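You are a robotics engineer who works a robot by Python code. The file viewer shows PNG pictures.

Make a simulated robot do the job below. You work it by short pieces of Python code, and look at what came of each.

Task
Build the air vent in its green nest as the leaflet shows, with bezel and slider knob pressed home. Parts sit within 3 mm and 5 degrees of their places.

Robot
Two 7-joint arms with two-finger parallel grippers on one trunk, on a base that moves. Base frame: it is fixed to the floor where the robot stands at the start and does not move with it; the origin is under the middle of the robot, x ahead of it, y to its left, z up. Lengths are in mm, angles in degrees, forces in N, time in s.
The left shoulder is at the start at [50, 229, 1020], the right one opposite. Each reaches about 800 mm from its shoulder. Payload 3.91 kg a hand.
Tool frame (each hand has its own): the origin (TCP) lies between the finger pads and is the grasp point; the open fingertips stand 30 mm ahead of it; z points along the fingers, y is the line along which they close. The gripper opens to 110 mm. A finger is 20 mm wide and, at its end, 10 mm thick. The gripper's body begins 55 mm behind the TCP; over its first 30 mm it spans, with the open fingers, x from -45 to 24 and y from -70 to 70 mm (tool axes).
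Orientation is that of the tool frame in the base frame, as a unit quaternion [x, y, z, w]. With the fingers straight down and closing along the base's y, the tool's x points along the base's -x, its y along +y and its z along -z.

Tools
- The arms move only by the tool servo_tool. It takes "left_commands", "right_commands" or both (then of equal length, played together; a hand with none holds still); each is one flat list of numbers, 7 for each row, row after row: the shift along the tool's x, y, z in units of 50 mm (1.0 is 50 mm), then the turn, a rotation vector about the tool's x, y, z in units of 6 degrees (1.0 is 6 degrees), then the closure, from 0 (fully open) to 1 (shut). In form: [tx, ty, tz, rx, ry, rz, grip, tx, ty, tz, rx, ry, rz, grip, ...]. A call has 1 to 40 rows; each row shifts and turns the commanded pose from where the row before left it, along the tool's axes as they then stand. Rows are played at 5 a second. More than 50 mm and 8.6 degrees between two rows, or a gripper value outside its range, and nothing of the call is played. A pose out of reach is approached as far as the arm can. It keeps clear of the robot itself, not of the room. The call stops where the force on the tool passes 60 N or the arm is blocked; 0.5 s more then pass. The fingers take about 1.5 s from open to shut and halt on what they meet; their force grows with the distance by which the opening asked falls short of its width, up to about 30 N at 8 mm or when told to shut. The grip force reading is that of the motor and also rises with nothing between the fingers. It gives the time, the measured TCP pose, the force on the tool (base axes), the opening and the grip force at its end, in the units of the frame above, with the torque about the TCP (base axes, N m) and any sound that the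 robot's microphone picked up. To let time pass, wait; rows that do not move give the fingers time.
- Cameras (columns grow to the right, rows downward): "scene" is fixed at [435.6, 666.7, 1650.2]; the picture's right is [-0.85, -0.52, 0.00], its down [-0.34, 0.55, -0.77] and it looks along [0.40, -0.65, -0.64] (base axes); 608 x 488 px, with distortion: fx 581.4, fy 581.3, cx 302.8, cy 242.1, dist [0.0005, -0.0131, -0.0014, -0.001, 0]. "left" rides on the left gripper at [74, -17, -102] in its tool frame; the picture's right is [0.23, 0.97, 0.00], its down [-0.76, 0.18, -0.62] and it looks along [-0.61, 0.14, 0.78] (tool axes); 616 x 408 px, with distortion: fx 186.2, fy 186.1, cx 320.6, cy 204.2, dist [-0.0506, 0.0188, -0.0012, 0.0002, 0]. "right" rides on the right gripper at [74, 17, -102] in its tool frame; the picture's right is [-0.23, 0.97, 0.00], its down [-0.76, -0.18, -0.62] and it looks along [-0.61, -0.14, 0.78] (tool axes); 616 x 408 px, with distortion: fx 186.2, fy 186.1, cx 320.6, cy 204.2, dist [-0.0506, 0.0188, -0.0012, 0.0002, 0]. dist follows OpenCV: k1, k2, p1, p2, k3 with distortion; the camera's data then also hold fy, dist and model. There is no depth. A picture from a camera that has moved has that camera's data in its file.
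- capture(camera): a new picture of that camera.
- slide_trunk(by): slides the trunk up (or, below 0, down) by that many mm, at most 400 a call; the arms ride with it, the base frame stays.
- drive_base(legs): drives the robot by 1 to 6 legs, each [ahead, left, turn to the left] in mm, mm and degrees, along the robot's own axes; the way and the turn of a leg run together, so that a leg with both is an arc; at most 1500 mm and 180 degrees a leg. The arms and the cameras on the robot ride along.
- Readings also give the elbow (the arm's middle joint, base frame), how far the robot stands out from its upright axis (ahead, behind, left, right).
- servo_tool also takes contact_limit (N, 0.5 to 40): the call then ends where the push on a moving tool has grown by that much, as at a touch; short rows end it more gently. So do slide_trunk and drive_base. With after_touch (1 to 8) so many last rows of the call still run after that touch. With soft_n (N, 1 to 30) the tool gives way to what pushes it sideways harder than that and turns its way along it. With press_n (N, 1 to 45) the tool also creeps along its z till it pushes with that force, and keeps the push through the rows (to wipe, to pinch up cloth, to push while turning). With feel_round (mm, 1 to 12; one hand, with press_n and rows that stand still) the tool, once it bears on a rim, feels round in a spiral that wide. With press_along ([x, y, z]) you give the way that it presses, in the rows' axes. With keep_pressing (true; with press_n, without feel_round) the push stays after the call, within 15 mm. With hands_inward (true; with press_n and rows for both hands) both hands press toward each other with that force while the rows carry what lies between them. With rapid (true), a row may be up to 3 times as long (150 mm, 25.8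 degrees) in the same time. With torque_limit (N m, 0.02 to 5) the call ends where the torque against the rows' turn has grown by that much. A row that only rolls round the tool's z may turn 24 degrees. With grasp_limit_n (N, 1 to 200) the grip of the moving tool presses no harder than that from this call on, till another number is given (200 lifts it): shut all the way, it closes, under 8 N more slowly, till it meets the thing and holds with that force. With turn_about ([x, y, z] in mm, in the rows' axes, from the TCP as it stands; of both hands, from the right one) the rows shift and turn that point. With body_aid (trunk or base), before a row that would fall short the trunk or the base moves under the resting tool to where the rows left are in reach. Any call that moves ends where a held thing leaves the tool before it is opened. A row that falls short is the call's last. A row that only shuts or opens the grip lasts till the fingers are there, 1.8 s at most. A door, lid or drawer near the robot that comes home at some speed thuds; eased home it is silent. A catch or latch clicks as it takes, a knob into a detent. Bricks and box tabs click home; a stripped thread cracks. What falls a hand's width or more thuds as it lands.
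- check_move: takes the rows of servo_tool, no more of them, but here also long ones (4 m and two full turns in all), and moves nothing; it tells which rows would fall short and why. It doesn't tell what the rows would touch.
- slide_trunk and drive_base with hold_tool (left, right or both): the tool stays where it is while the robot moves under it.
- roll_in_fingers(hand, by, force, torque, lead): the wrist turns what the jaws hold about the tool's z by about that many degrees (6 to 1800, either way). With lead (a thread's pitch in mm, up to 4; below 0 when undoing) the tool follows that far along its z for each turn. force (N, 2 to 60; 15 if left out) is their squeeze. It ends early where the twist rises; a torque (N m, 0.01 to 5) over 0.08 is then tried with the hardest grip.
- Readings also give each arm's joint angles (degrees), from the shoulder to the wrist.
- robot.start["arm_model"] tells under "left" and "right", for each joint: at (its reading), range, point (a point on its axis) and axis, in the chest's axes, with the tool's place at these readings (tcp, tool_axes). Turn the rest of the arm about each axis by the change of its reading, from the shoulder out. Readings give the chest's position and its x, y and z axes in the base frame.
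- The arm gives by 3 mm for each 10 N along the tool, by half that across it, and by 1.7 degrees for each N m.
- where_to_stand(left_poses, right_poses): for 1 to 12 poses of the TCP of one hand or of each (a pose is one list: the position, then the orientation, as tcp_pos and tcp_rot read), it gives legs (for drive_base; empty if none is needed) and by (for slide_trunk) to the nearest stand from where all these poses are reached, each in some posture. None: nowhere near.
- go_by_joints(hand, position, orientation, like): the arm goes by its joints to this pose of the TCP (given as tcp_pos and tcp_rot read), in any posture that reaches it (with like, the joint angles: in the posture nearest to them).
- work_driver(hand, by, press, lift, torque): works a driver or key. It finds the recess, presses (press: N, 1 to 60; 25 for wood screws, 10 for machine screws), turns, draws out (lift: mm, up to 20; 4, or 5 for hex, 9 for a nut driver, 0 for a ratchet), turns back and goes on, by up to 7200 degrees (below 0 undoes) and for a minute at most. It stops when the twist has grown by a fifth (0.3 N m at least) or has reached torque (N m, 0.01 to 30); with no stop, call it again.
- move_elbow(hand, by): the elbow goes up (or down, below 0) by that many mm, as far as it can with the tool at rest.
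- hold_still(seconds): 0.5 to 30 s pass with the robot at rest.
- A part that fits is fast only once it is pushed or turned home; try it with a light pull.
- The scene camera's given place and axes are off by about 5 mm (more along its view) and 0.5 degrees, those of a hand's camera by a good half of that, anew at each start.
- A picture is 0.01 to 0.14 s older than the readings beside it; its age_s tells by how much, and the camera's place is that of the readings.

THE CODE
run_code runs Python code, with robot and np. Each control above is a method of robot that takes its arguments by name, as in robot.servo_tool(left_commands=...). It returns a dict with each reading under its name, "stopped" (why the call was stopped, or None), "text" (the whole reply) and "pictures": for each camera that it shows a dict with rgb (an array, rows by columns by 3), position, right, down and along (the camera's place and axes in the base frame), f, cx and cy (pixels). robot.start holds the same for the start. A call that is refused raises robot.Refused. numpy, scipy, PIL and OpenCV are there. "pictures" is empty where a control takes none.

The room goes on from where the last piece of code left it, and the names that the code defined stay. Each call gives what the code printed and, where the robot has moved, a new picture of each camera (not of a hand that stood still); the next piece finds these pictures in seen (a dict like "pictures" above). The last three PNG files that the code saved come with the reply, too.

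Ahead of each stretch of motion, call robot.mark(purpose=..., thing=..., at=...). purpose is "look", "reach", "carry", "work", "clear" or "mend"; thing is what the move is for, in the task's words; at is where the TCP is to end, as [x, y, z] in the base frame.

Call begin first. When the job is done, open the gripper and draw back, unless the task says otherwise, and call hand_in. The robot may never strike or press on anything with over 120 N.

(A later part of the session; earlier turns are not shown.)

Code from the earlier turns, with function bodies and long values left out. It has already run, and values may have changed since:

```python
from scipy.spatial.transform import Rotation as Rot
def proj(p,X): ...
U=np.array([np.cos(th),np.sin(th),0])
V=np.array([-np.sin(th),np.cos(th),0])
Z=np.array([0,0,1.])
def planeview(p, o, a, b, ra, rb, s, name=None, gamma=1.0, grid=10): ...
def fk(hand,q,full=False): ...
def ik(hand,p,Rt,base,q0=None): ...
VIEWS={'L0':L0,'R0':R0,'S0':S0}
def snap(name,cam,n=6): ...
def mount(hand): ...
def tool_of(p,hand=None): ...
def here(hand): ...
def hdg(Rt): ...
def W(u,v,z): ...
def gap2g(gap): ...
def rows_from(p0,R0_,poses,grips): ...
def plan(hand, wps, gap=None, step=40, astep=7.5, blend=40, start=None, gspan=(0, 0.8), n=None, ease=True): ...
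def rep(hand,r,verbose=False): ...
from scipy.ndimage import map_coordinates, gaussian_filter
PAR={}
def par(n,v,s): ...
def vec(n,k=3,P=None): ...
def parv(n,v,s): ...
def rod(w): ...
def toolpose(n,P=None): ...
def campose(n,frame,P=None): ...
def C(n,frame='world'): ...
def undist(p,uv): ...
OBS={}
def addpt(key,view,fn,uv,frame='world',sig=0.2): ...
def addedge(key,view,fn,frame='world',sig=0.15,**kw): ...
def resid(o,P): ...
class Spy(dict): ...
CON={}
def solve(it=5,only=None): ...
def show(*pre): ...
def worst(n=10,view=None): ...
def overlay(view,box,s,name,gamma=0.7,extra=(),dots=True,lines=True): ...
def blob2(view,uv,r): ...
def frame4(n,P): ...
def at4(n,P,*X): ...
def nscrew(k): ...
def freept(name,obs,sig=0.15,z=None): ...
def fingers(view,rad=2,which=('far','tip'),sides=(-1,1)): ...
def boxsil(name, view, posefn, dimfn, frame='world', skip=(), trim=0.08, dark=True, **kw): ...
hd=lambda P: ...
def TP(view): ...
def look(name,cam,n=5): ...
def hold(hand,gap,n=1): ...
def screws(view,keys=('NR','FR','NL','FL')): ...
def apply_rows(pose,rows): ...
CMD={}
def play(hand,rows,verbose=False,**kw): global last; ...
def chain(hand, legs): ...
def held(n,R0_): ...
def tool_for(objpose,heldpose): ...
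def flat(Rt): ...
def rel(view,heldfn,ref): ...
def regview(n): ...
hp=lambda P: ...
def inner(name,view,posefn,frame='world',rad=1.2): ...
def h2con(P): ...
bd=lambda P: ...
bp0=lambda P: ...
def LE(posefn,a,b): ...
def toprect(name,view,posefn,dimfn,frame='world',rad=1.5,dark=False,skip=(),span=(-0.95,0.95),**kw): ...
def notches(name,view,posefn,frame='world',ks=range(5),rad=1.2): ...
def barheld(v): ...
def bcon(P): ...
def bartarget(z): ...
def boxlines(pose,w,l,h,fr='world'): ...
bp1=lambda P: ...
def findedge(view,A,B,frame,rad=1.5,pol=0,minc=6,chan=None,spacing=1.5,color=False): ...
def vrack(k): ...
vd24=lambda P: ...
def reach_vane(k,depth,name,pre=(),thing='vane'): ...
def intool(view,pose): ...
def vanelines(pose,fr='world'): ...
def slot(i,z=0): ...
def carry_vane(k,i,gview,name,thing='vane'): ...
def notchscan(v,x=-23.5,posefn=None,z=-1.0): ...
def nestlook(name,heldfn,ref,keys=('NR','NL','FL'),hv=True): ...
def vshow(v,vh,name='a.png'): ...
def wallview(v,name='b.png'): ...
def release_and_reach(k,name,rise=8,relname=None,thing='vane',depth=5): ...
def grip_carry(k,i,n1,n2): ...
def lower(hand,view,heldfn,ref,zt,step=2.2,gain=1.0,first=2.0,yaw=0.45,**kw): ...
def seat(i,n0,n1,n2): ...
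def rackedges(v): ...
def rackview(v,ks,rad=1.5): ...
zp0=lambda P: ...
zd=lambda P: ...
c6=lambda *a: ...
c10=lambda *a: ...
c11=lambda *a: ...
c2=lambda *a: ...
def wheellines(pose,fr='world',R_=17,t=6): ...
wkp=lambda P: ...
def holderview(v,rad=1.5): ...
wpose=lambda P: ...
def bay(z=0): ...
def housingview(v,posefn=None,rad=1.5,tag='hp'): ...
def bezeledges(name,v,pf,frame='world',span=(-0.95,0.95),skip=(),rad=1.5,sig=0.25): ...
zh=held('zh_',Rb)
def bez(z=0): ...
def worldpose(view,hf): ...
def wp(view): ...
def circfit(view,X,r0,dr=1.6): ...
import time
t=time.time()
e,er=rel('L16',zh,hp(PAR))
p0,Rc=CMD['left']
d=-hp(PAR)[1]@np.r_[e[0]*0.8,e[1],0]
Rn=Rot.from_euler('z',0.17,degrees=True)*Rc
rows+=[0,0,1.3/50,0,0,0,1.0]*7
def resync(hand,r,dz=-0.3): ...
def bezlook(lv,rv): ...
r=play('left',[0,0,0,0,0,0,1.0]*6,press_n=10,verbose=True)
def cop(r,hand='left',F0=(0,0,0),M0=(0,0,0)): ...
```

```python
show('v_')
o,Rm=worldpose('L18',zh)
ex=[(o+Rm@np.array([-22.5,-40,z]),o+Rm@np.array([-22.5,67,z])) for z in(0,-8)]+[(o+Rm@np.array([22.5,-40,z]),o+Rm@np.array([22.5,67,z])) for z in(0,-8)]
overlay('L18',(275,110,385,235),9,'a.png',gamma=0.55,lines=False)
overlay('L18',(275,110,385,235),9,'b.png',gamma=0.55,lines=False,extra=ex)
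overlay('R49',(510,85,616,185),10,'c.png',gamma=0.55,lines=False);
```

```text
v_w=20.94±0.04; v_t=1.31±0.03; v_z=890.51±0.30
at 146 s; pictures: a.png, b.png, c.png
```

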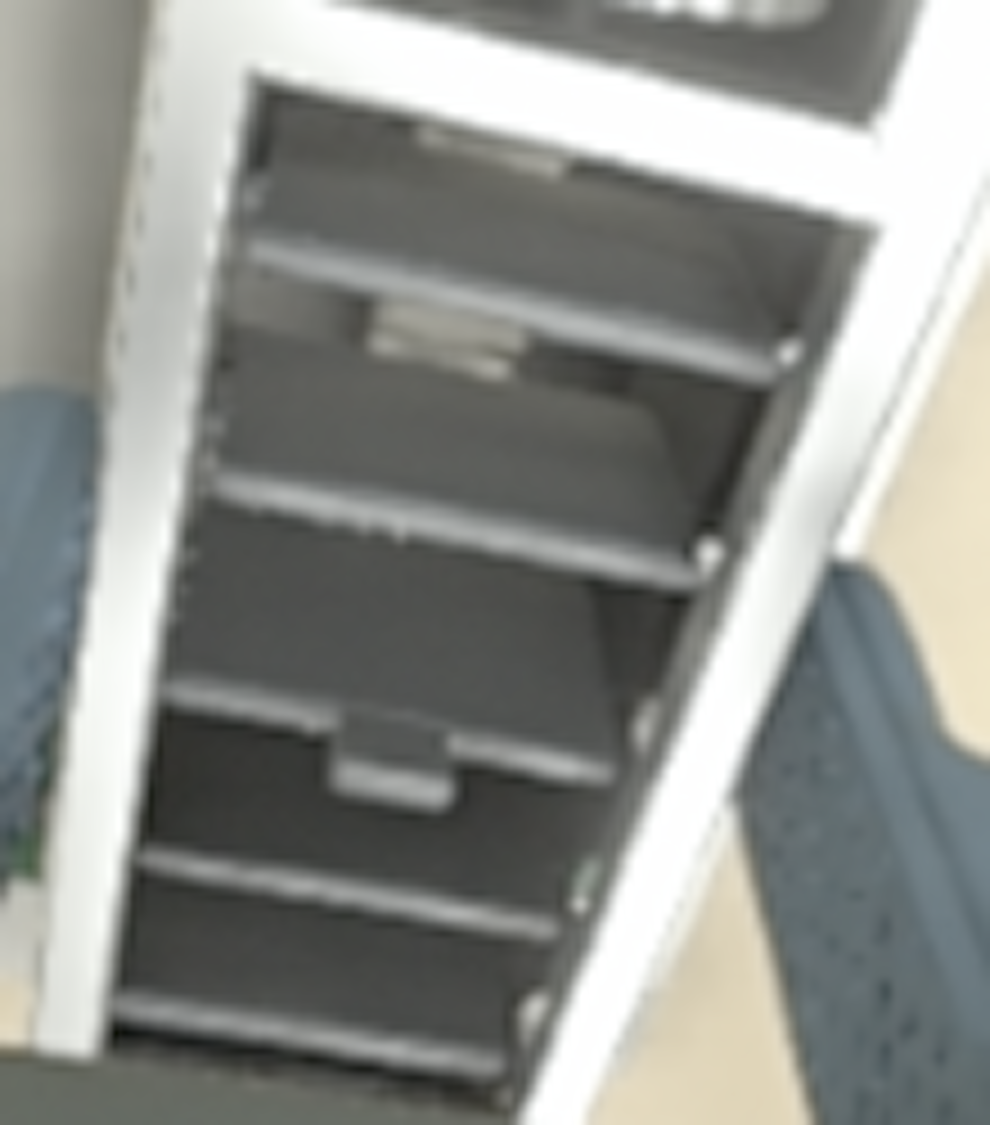

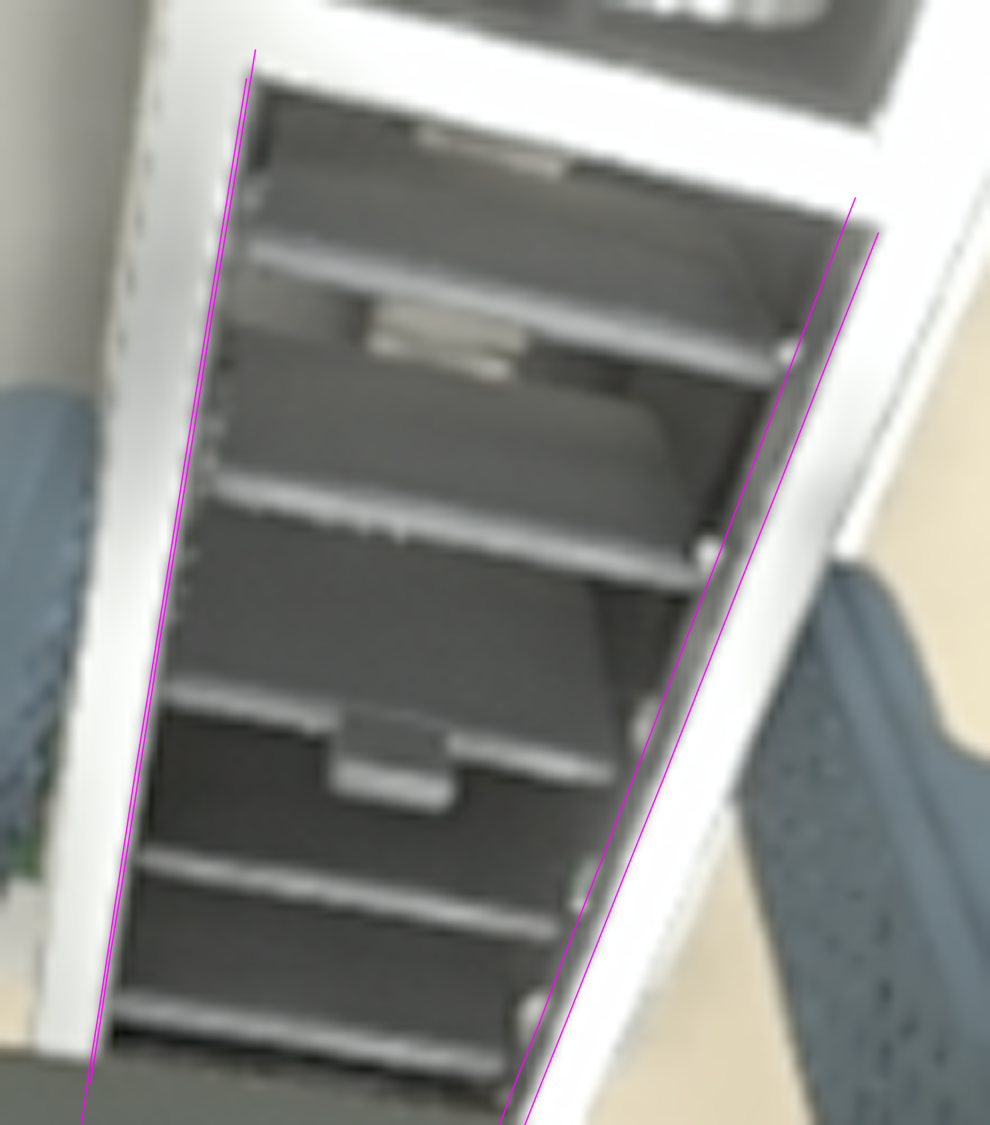

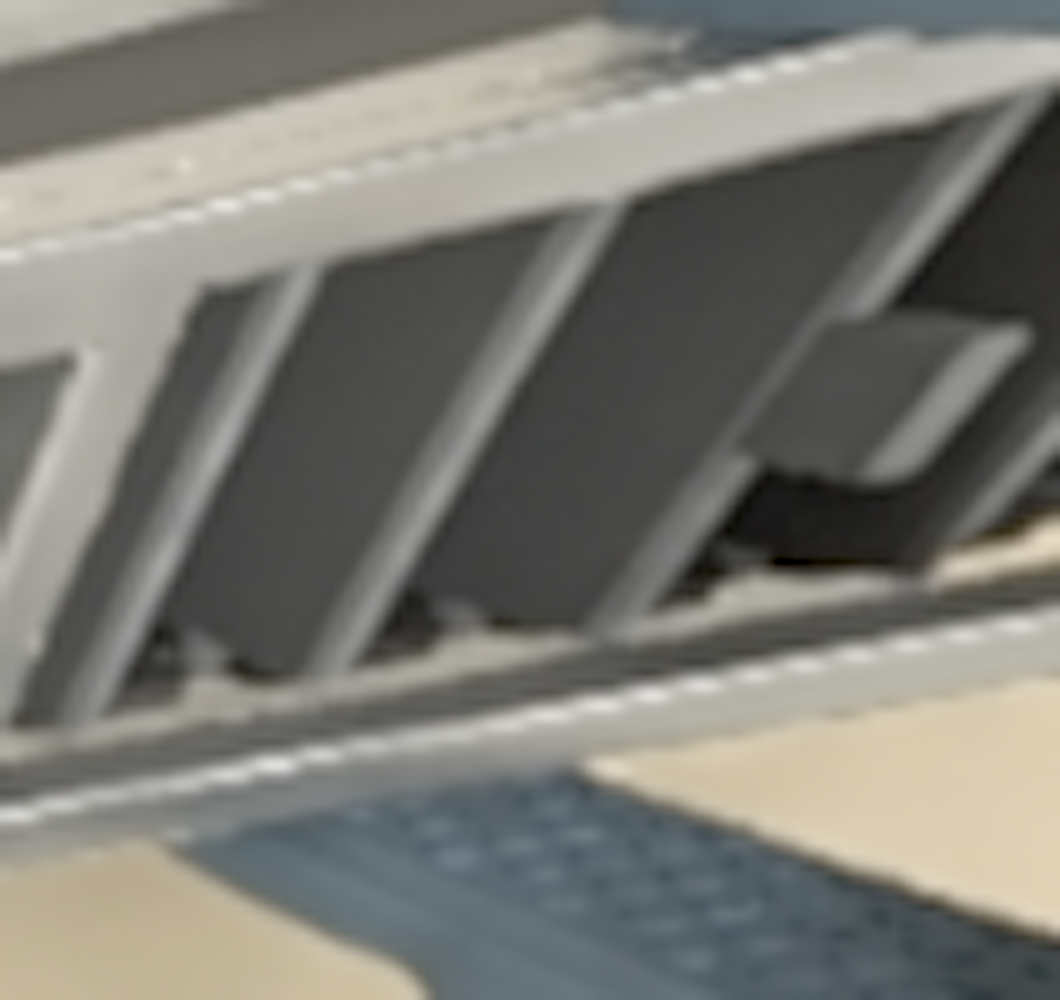

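```python
print([k for k in PAR if not k.startswith(('vt_','vr_'))])
ex=boxlines(hp(PAR),25,70,0)
for i in range(-2,3): ex+=vanelines(slot(i,6.5))[1:10]
overlay('R44',(480,55,616,165),8,'a.png',gamma=0.55,lines=False)
overlay('R44',(480,55,616,165),8,'b.png',gamma=0.55,lines=False,extra=ex)
overlay('R41',(270,90,470,230),6,'c.png',gamma=0.55,lines=False);
```

```text
['mt_left0', 'mt_left1', 'mt_left2', 'mr_left0', 'mr_left1', 'mr_left2', 'mt_right0', 'mt_right1', 'mt_right2', 'mr_right0', 'mr_right1', 'mr_right2', 'mt_scene0', 'mt_scene1', 'mt_scene2', 'mr_scene0', 'mr_scene1', 'mr_scene2', 'gs_x', 'gs_z', 'gs_a', 'gs_b', 'nest0', 'nest1', 'nest2', 'nest3', 'n_sa', 'n_sb', 'qNL0', 'qNL1', 'qNL2', 'qNR0', 'qNR1', 'qNR2', 'qFR0', 'qFR1', 'qFR2', 'qFL0', 'qFL1', 'qFL2', 'qS0', 'qS1', 'qS2', 'f_x', 'f_z', 'f_g', 'tab', 'h0_0', 'h0_1', 'h0_2', 'h0_3', 'h_w', 'h_l', 'h_h', 'h1_0', 'h1_1', 'h1_2', 'h1_3', 'hh_t0', 'hh_t1', 'hh_t2', 'hh_r0', 'hh_r1', 'hh_r2', 'h2_0', 'h2_1', 'h2_2', 'h2_3', 'h_t', 'h_p', 'b0_0', 'b0_1', 'b0_2', 'b0_3', 'b_w', 'b_l', 'b_h', 'b_c', 'pitch', 'b_n', 'bh_t0', 'bh_t1', 'bh_t2', 'bh_r0', 'bh_r1', 'bh_r2', 'b1_0', 'b1_1', 'b1_2', 'b1_3', 'v_w', 'v_t', 'v_z', 'vk0_0', 'vk0_1', 'vk0_2', 'vk0_3', 'vk1_0', 'vk1_1', 'vk1_2', 'vk1_3', 'vk2_0', 'vk2_1', 'vk2_2', 'vk2_3', 'vk3_0', 'vk3_1', 'vk3_2', 'vk3_3', 'vk4_0', 'vk4_1', 'vk4_2', 'vk4_3', 'h_n', 'vh0_t0', 'vh0_t1', 'vh0_t2', 'vh0_r0', 'vh0_r1', 'vh0_r2', 'h_w2', 'h_l2', 'vh1_t0', 'vh1_t1', 'vh1_t2', 'vh1_r0', 'vh1_r1', 'vh1_r2', 'vh2_t0', 'vh2_t1', 'vh2_t2', 'vh2_r0', 'vh2_r1', 'vh2_r2', 'rk0', 'rk1', 'rk2', 'rk3', 'rk4', 'rka', 'vh3_t0', 'vh3_t1', 'vh3_t2', 'vh3_r0', 'vh3_r1', 'vh3_r2', 'vh4_t0', 'vh4_t1', 'vh4_t2', 'vh4_r0', 'vh4_r1', 'vh4_r2', 'z0_0', 'z0_1', 'z0_2', 'z0_3', 'z_w', 'z_l', 'wk0', 'wk1',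 'wk2', 'wk3', 'wk_w', 'wk_l', 'wh_t0', 'wh_t1', 'wh_t2', 'wh_r0', 'wh_r1', 'wh_r2', 'z_wi', 'z_a', 'z_b', 'z_c', 'z_d', 'z_ws', 'zh_t0', 'zh_t1', 'zh_t2', 'zh_r0', 'zh_r1', 'zh_r2', 'z_h']
at 146 s; pictures: a.png, b.png, c.png
```

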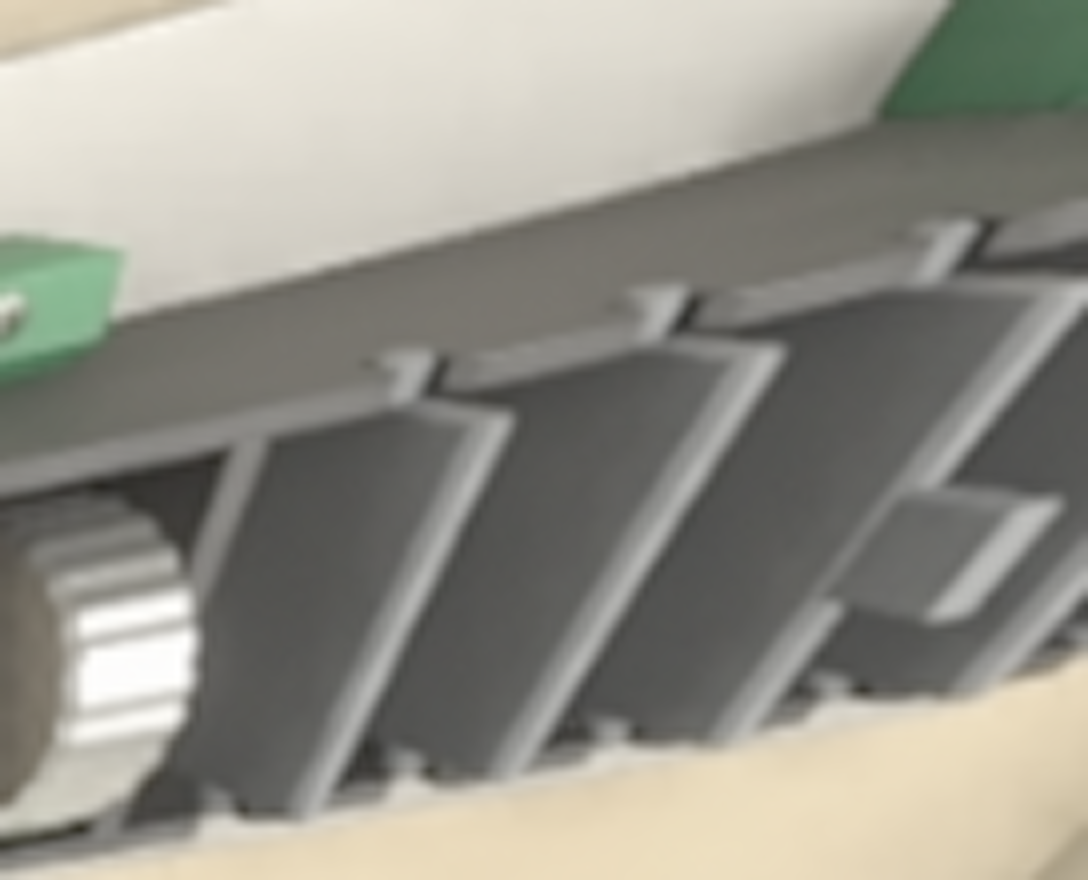

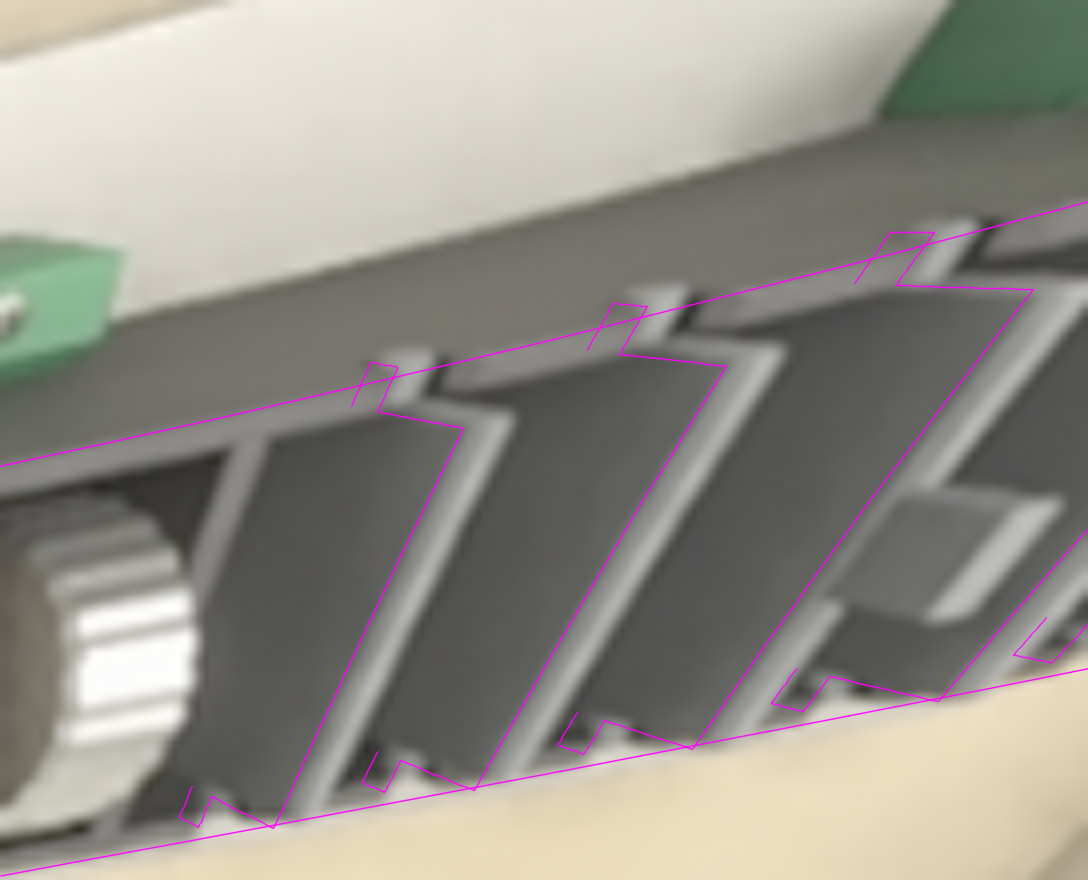

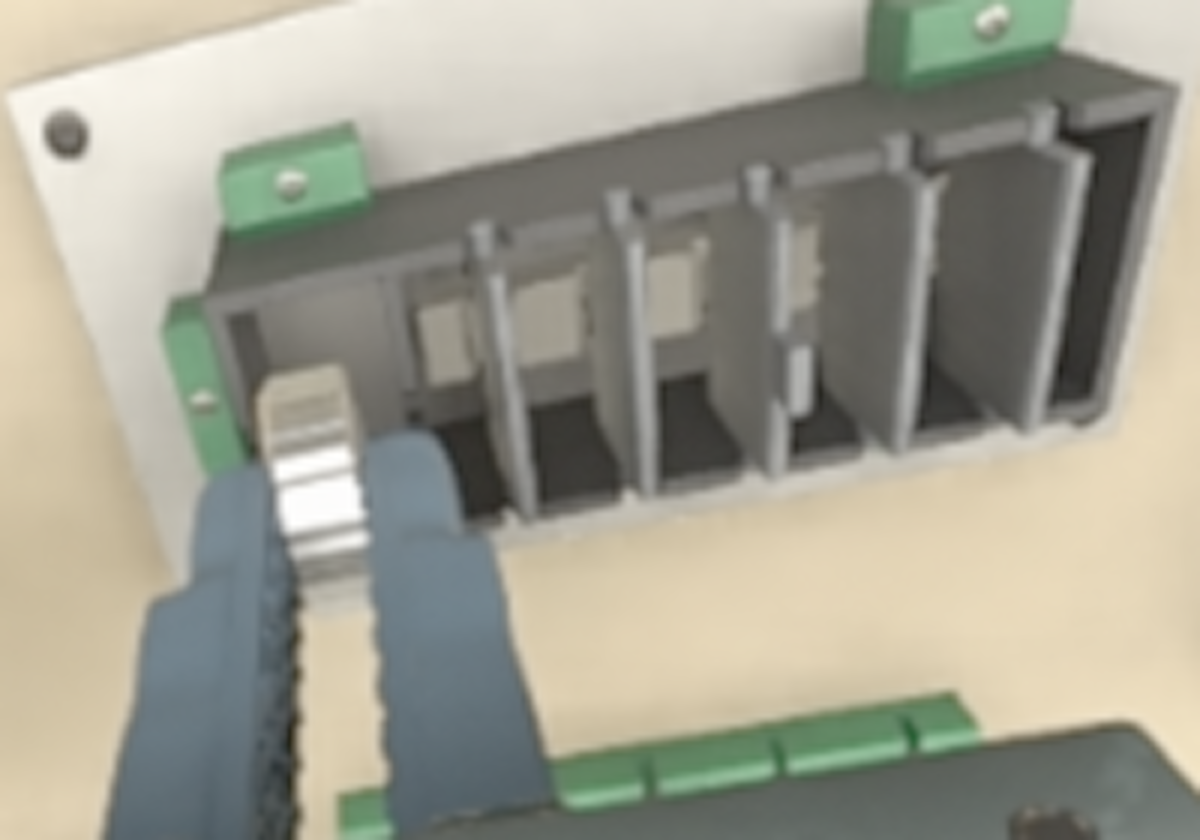

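```python
r=robot.capture(camera='left'); print(r['text'])
overlay('R45',(472,105,512,140),24,'a.png',gamma=0.8,lines=False)
overlay('R47',(460,100,500,135),24,'b.png',gamma=0.8,lines=False);
```

```text
taken
at 146 s; pictures: a.png, b.png
```

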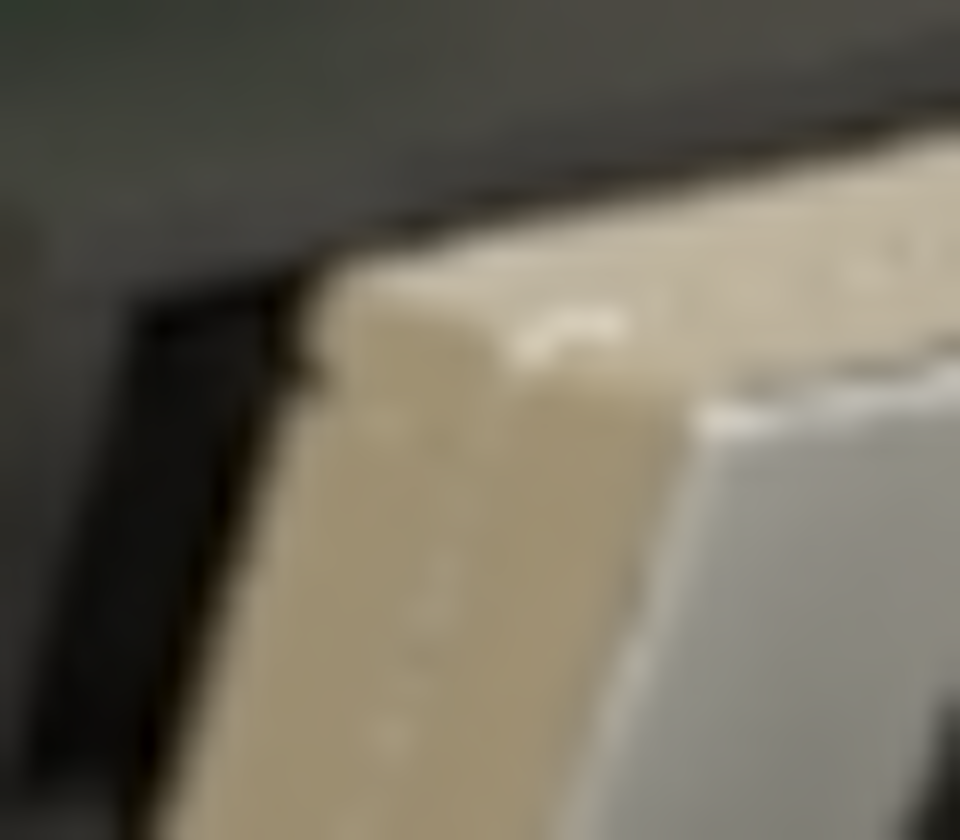

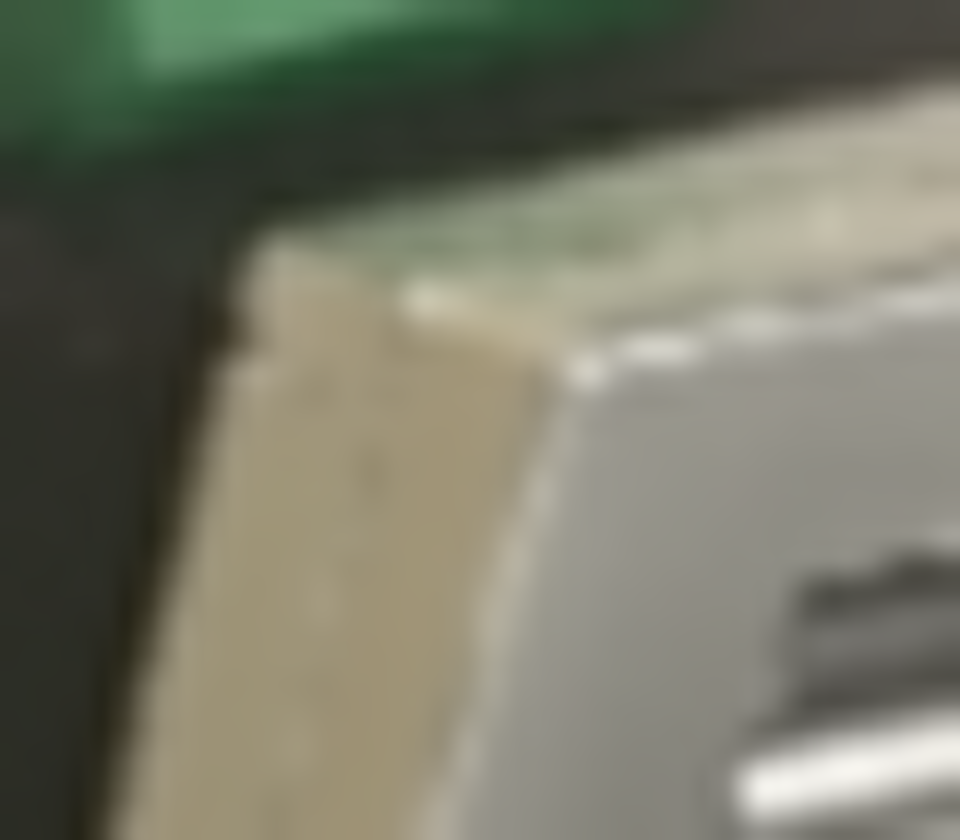

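```python
robot.mark(purpose="mend",thing="bezel",at=[661.2,-331.0,926.0])
p0,Rc=CMD['left']; Rn=Rot.from_euler('z',-0.22,degrees=True)*Rc; d=-0.85*U+0.1*V
rows=chain('left',[([(p0+Z*4.0,Rc)],dict(n=2,ease=False)),([(p0+Z*4.0+d,Rn)],dict(n=1))])
r=play('left',rows)
resync('left',r)
bezlook('L19','R50')
```

```text
left t 147.2 camtool [ 662.76 -330.    932.6 ] uvz [ 708.89 -213.62  932.6 ] hdg [80.01 -0.22  0.07] | tcp [661.9, -331.6, 931.2] F [0.3, 0.2, 0.1] M [-0.03, 0.01, 0.04] gap 57.2 30.3 q [107.6, 5.7, -105.8, 102.2, -75.0, 73.3, 7.0] chestz 1114.3 STOP None ["left joints allow a turn about the tool's z of: [180.0, -200.0]"]
   cmd [ 661.12 -330.91  936.09] [80.14  0.    0.  ]
L19 NR [0.3  0.62] 4.16 42
L19 FR [0.27 0.63] 4.13 27
[('NR', array([-0.3,  0. ])), ('FR', array([-0.5,  0. ]))]
(array([-1.1 ,  0.46, 15.42]), array([ 0.52,  0.21, -0.16]))
median 0.18 [(('L19', 'zhb'), 0.27), (('L19', 'zhd'), 0.26), (('L19', 'zhi-1'), 0.24), (('L19', 'zhc'), 0.19)]
at 147 s; pictures: scene, a.png, b.png
```

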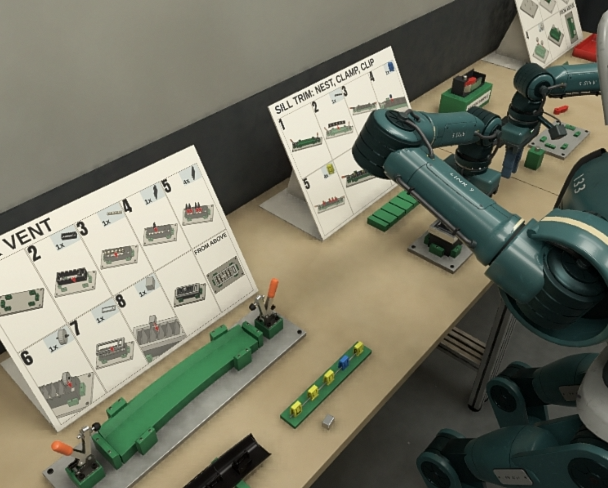

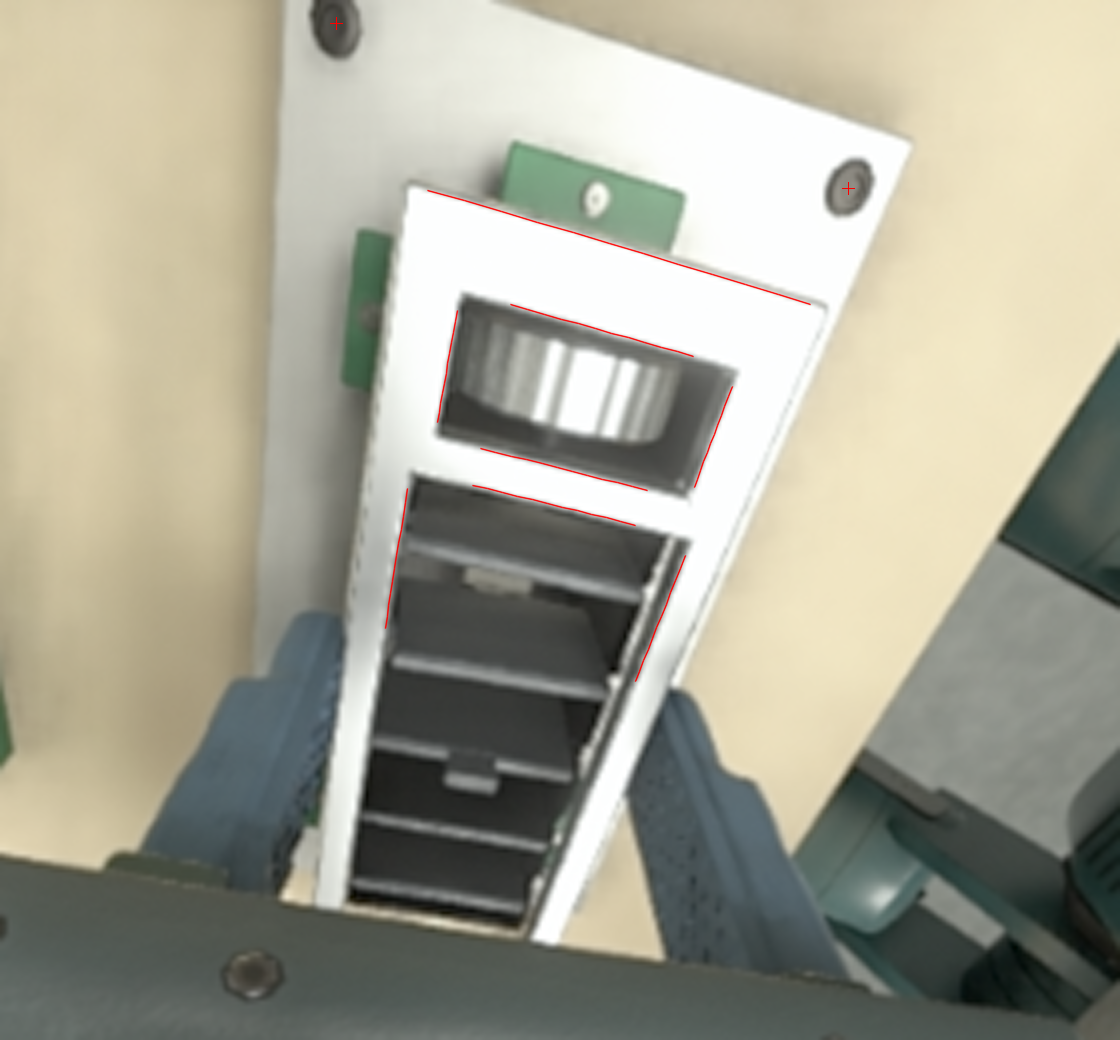

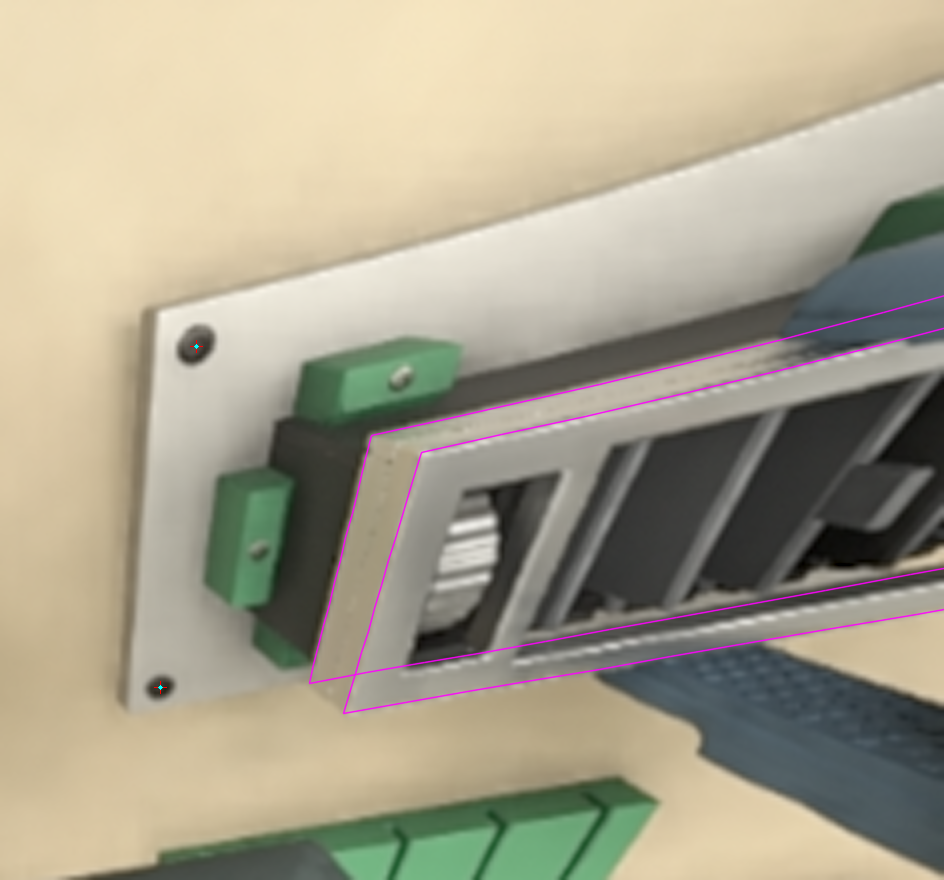

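```python
robot.mark(purpose="carry",thing="bezel",at=[661.2,-331.2,925.0])
p0,Rc=CMD['left']; Rn=Rot.from_euler('z',0.08,degrees=True)*Rc; d=-0.3*V
rows=chain('left',[([(p0-Z*0.8+d,Rn)],dict(n=1)),([(p0-Z*10+d,Rn)],dict(n=8,ease=False))])
r=play('left',rows,contact_limit=5)
if r['stopped']: resync('left',r)
cop(r)
bezlook('L20','R51')
```

```text
left t 148.6 camtool [ 661.91 -332.29  932.19] uvz [ 708.43 -216.01  932.19] hdg [79.89 -0.05  0.1 ] | tcp [662.0, -331.7, 931.9] F [-0.4, 0.4, 1.5] M [-0.02, 0.02, 0.03] gap 57.2 29.3 q [107.5, 5.6, -105.8, 101.9, -75.0, 73.4, 6.9] chestz 1114.3 STOP stopped in row 4 (left hand): the force on the tool changed by as much as was asked; the commanded pose now lies on the row's line, as far along as the tool got ["left joints allow a turn about the tool's z of: [180.0, -200.0]", "stopped in row 4 (left hand): the force on the tool changed by as much as was asked; the commanded pose now lies on the row's line, as far along as the tool got"]
   cmd [ 661.07 -331.2   921.6 ] [80.22  0.    0.  ]
F uv [-0.46  0.33  1.5 ] M uv [-0.02  0.02  0.03]
cop u,v -25 -3.2 -20.8
cop u,v -33 -0.7 -22.6
L20 NR [-0.93  0.39] 4.18 42
L20 FR [-0.77  0.2 ] 4.14 30
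[('NR', array([-0.2, -0. ])), ('FR', array([-0.4, -0. ]))]
(array([-0.41, -0.35, 15.24]), array([ 0.44,  0.21, -0.17]))
median 0.16 [(('L20', 'zhi-1'), 0.26), (('L20', 'zhd'), 0.23), (('L20', 'zhb'), 0.23), (('L20', 'zhi1'), 0.18)]
at 149 s; pictures: scene, a.png, b.png
```

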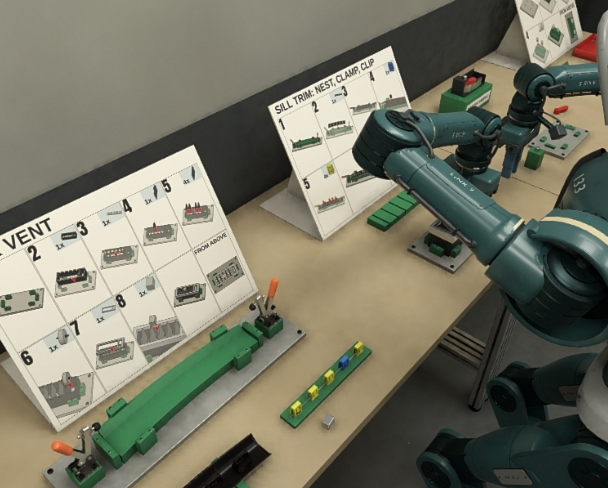

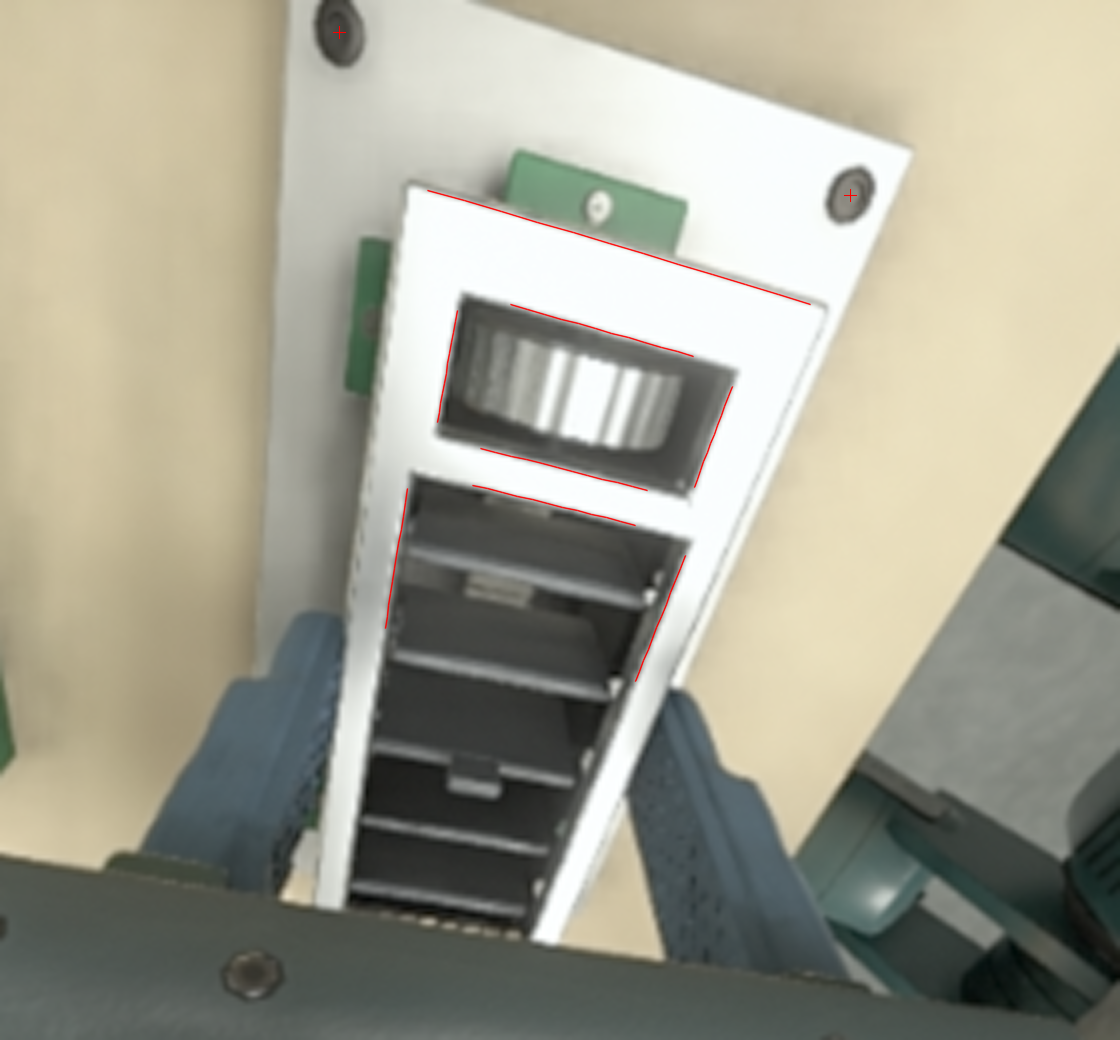

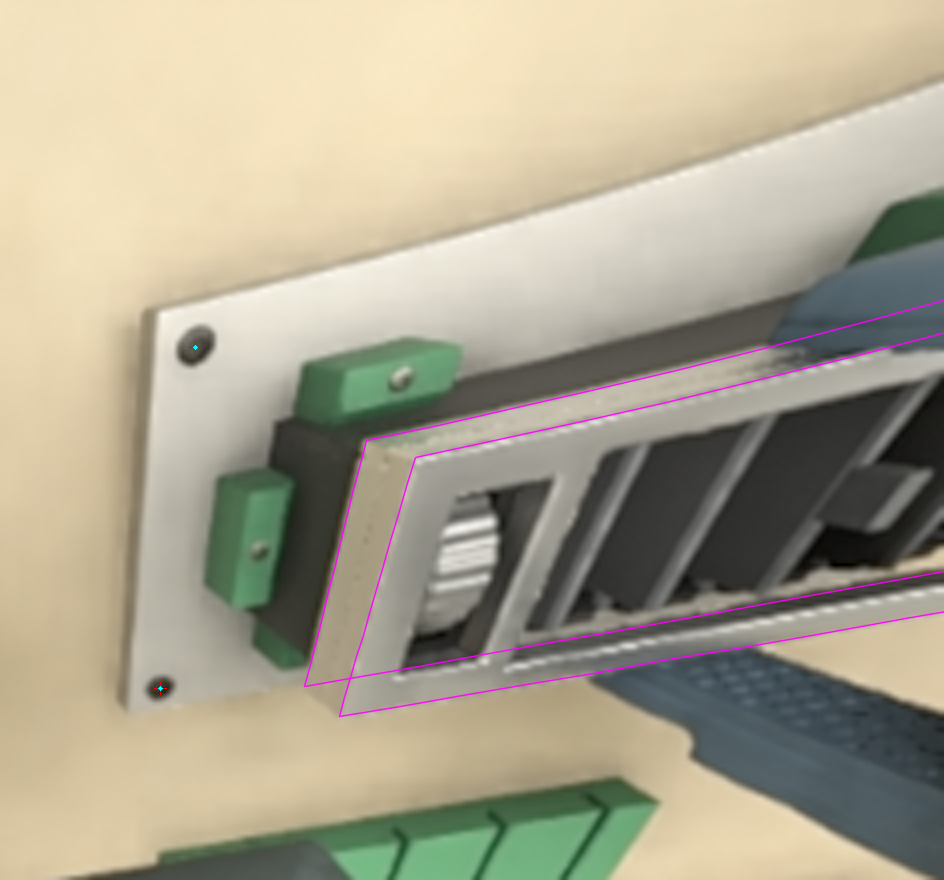

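```python
def about(pose,dp,rv,piv=26.0):
    # move a commanded pose by dp, turning by rv (deg, base axes) about a point piv ahead of the TCP
    p,Rc=pose; c=p+Rc.apply([0,0,piv]); Rn=Rot.from_rotvec(np.radians(rv))*Rc
    return c+dp-Rn.apply([0,0,piv]),Rn
def under(view):
    o,Rm=worldpose(view,zh); oh,Rh_=hp(PAR)
    return [(Rh_.T@(o+Rm@np.array([s*22.0,0,-7.5])-oh)).round(2) for s in(-1,0,1)]
print(under('L20'))
P0=CMD['left']
P1=about(P0,Z*1.5-0.3*U,-1.0*V); P2=about(P0,Z*2.6-1.5*U+0.2*V,-4.2*V+0.1*Z); P3=about(P0,-Z*0.3-1.5*U+0.2*V,-4.2*V+0.1*Z)
robot.mark(purpose="mend",thing="bezel",at=[float(x) for x in P3[0]])
rows=chain('left',[([P1],dict(n=1)),([P2],dict(n=2,ease=False)),([P3],dict(n=3,ease=False))])
r=play('left',rows,contact_limit=5)
if r['stopped']: resync('left',r)
cop(r)
bezlook('L21','R52'); print(under('L21'))
```

```text
[array([-22.44,  -0.23,   7.82]), array([-0.44, -0.29,  7.74]), array([21.56, -0.35,  7.66])]
left t 150.1 camtool [ 657.58 -329.9   930.24] uvz [ 703.76 -214.39  930.24] hdg [79.93 -0.03 -4.27] | tcp [659.0, -330.4, 931.8] F [-0.2, -1.2, -0.6] M [-0.04, 0.02, 0.02] gap 57.2 29.7 q [109.3, 5.0, -106.8, 105.3, -78.9, 72.0, 11.6] chestz 1114.4 STOP None ["left joints allow a turn about the tool's z of: [180.0, -200.0]"]
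   cmd [ 657.75 -330.43  931.38] [80.32 -0.   -4.2 ]
F uv [ 0.01 -1.22 -0.6 ] M uv [-0.04  0.01  0.02]
cop u,v -25 21.8 20.6
cop u,v -33 21.9 4.4
L21 NR [-0.33  0.35] 4.12 42
L21 FR [-0.22  0.38] 4.17 30
[('NR', array([-0.3, -0.1])), ('FR', array([-0.6, -0.1]))]
(array([-3.32,  0.65, 14.39]), array([ 0.3 , -4.11, -0.12]))
median 0.14 [(('L21', 'zhi1'), 0.25), (('L21', 'zhb'), 0.2), (('L21', 'zhd'), 0.18), (('L21', 'zhi-1'), 0.16)]
[array([-24.73,   0.74,   5.33]), array([-2.78,  0.69,  6.91]), array([19.16,  0.65,  8.49])]
at 150 s; pictures: scene, left, a.png, b.png
```

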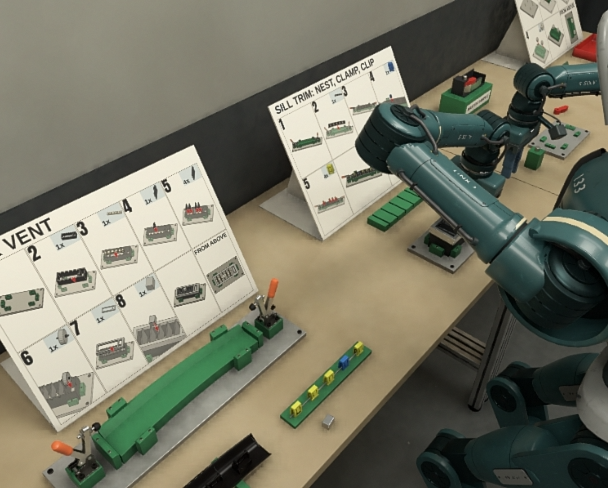

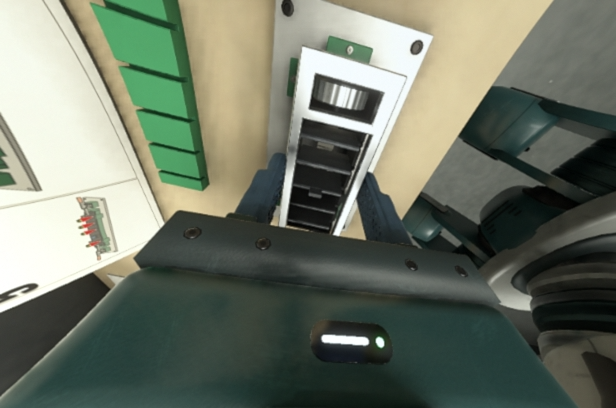

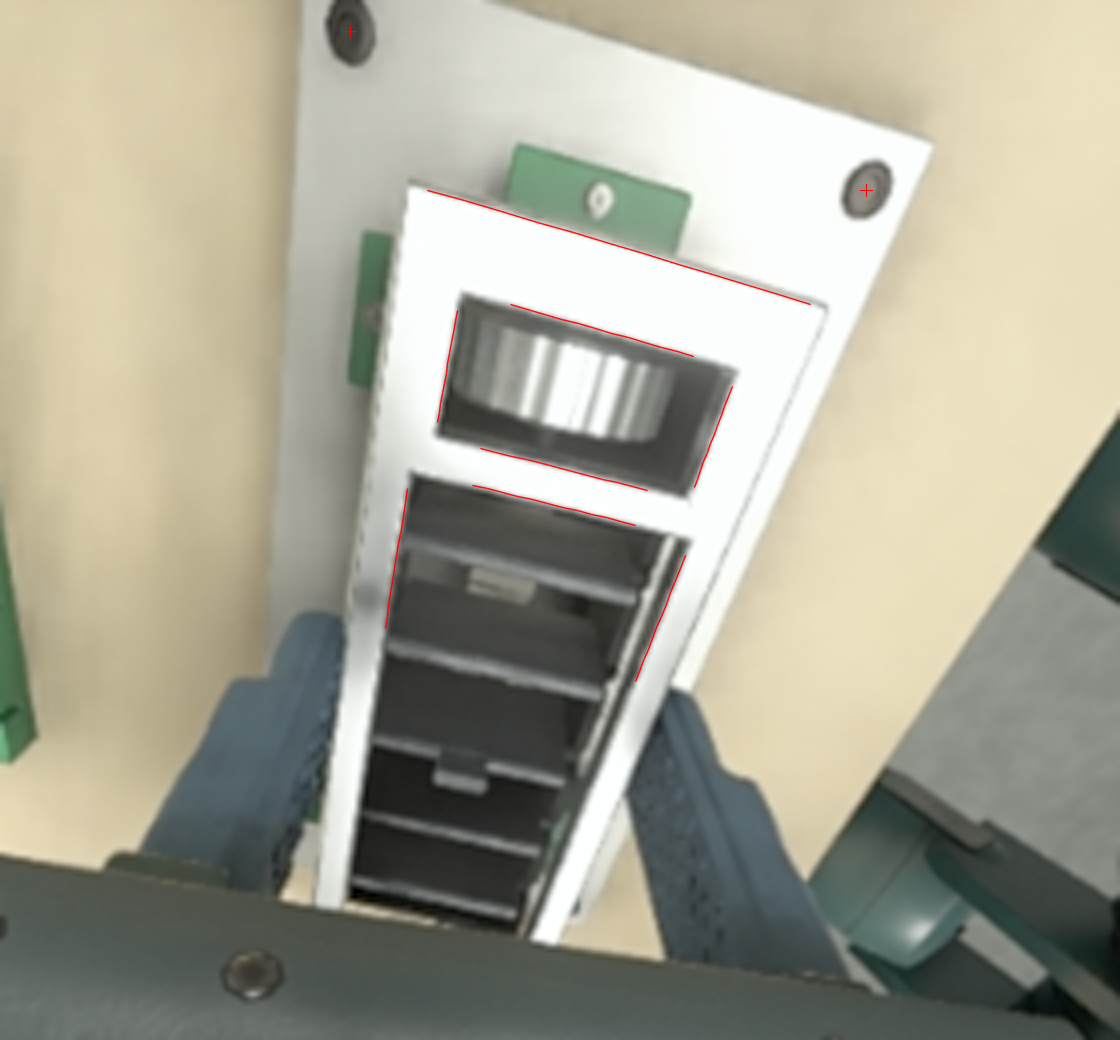

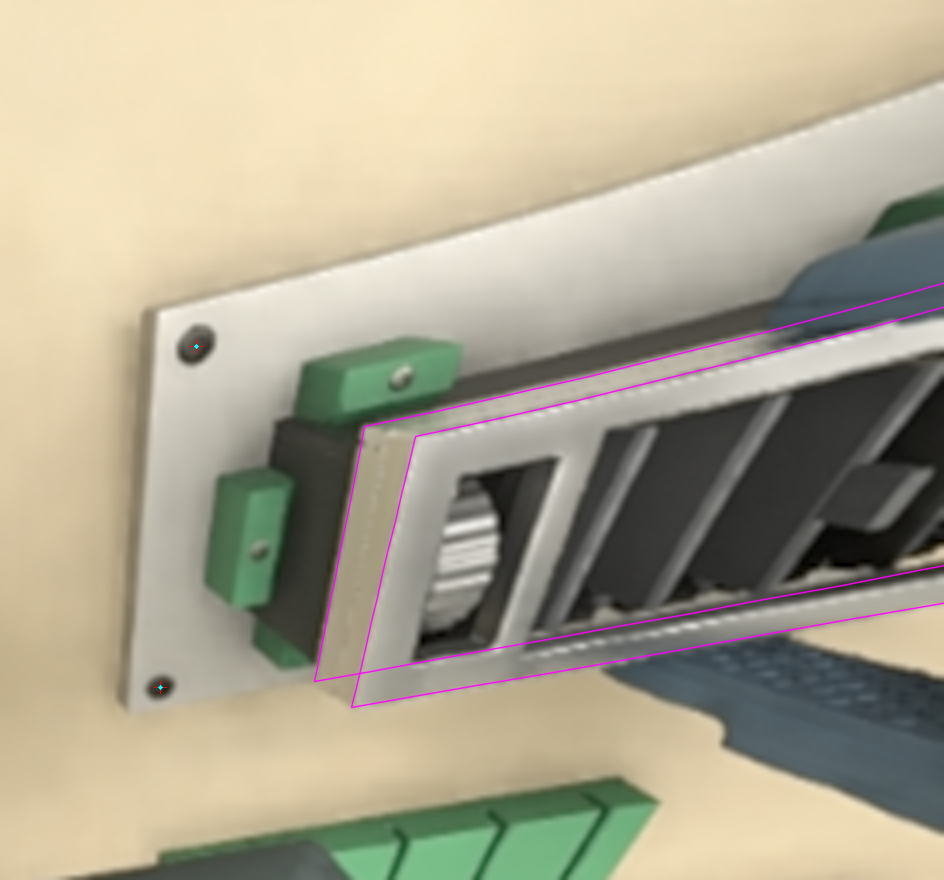

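```python
P0=CMD['left']; P1=about(P0,3.0*U-0.5*V,0.1*Z)
robot.mark(purpose="carry",thing="bezel",at=[float(x) for x in P1[0]])
r=play('left',chain('left',[([P1],dict(n=4,ease=False))]),contact_limit=4)
cop(r)
bezlook('L22','R53'); print(under('L22'))
overlay('L22',(275,110,385,235),9,'c.png',gamma=0.55,lines=False);
```

```text
left t 151.3 camtool [ 661.49 -331.    930.75] uvz [ 707.8  -214.81  930.75] hdg [80.   -0.18 -4.19] | tcp [661.7, -332.5, 929.3] F [0.7, 1.4, -0.6] M [0.01, 0.04, 0.03] gap 57.2 30.0 q [109.0, 4.8, -106.9, 104.5, -78.9, 72.1, 10.9] chestz 1114.4 STOP None ["left joints allow a turn about the tool's z of: [180.0, -200.0]"]
   cmd [ 660.62 -331.44  931.38] [80.42 -0.   -4.2 ]
F uv [ 0.45  1.5  -0.6 ] M uv [0.   0.04 0.03]
cop u,v -25 87.4 57.2
cop u,v -33 93.5 77.2
L22 NR [-0.23  0.03] 4.14 42
L22 FR [0.03 0.17] 4.11 33
[('NR', array([-0.3, -0.1])), ('FR', array([-0.6, -0.1]))]
(array([ 0.04, -0.11, 13.22]), array([ 0.47, -4.06, -0.14]))
median 0.16 [(('L22', 'zhd'), 0.41), (('L22', 'zhi1'), 0.28), (('L22', 'zhb'), 0.19), (('L22', 'zhc'), 0.19)]
[array([-21.37,  -0.  ,   4.18]), array([ 0.57, -0.05,  5.74]), array([22.52, -0.11,  7.29])]
at 151 s; pictures: scene, left, a.png, b.png, c.png
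```

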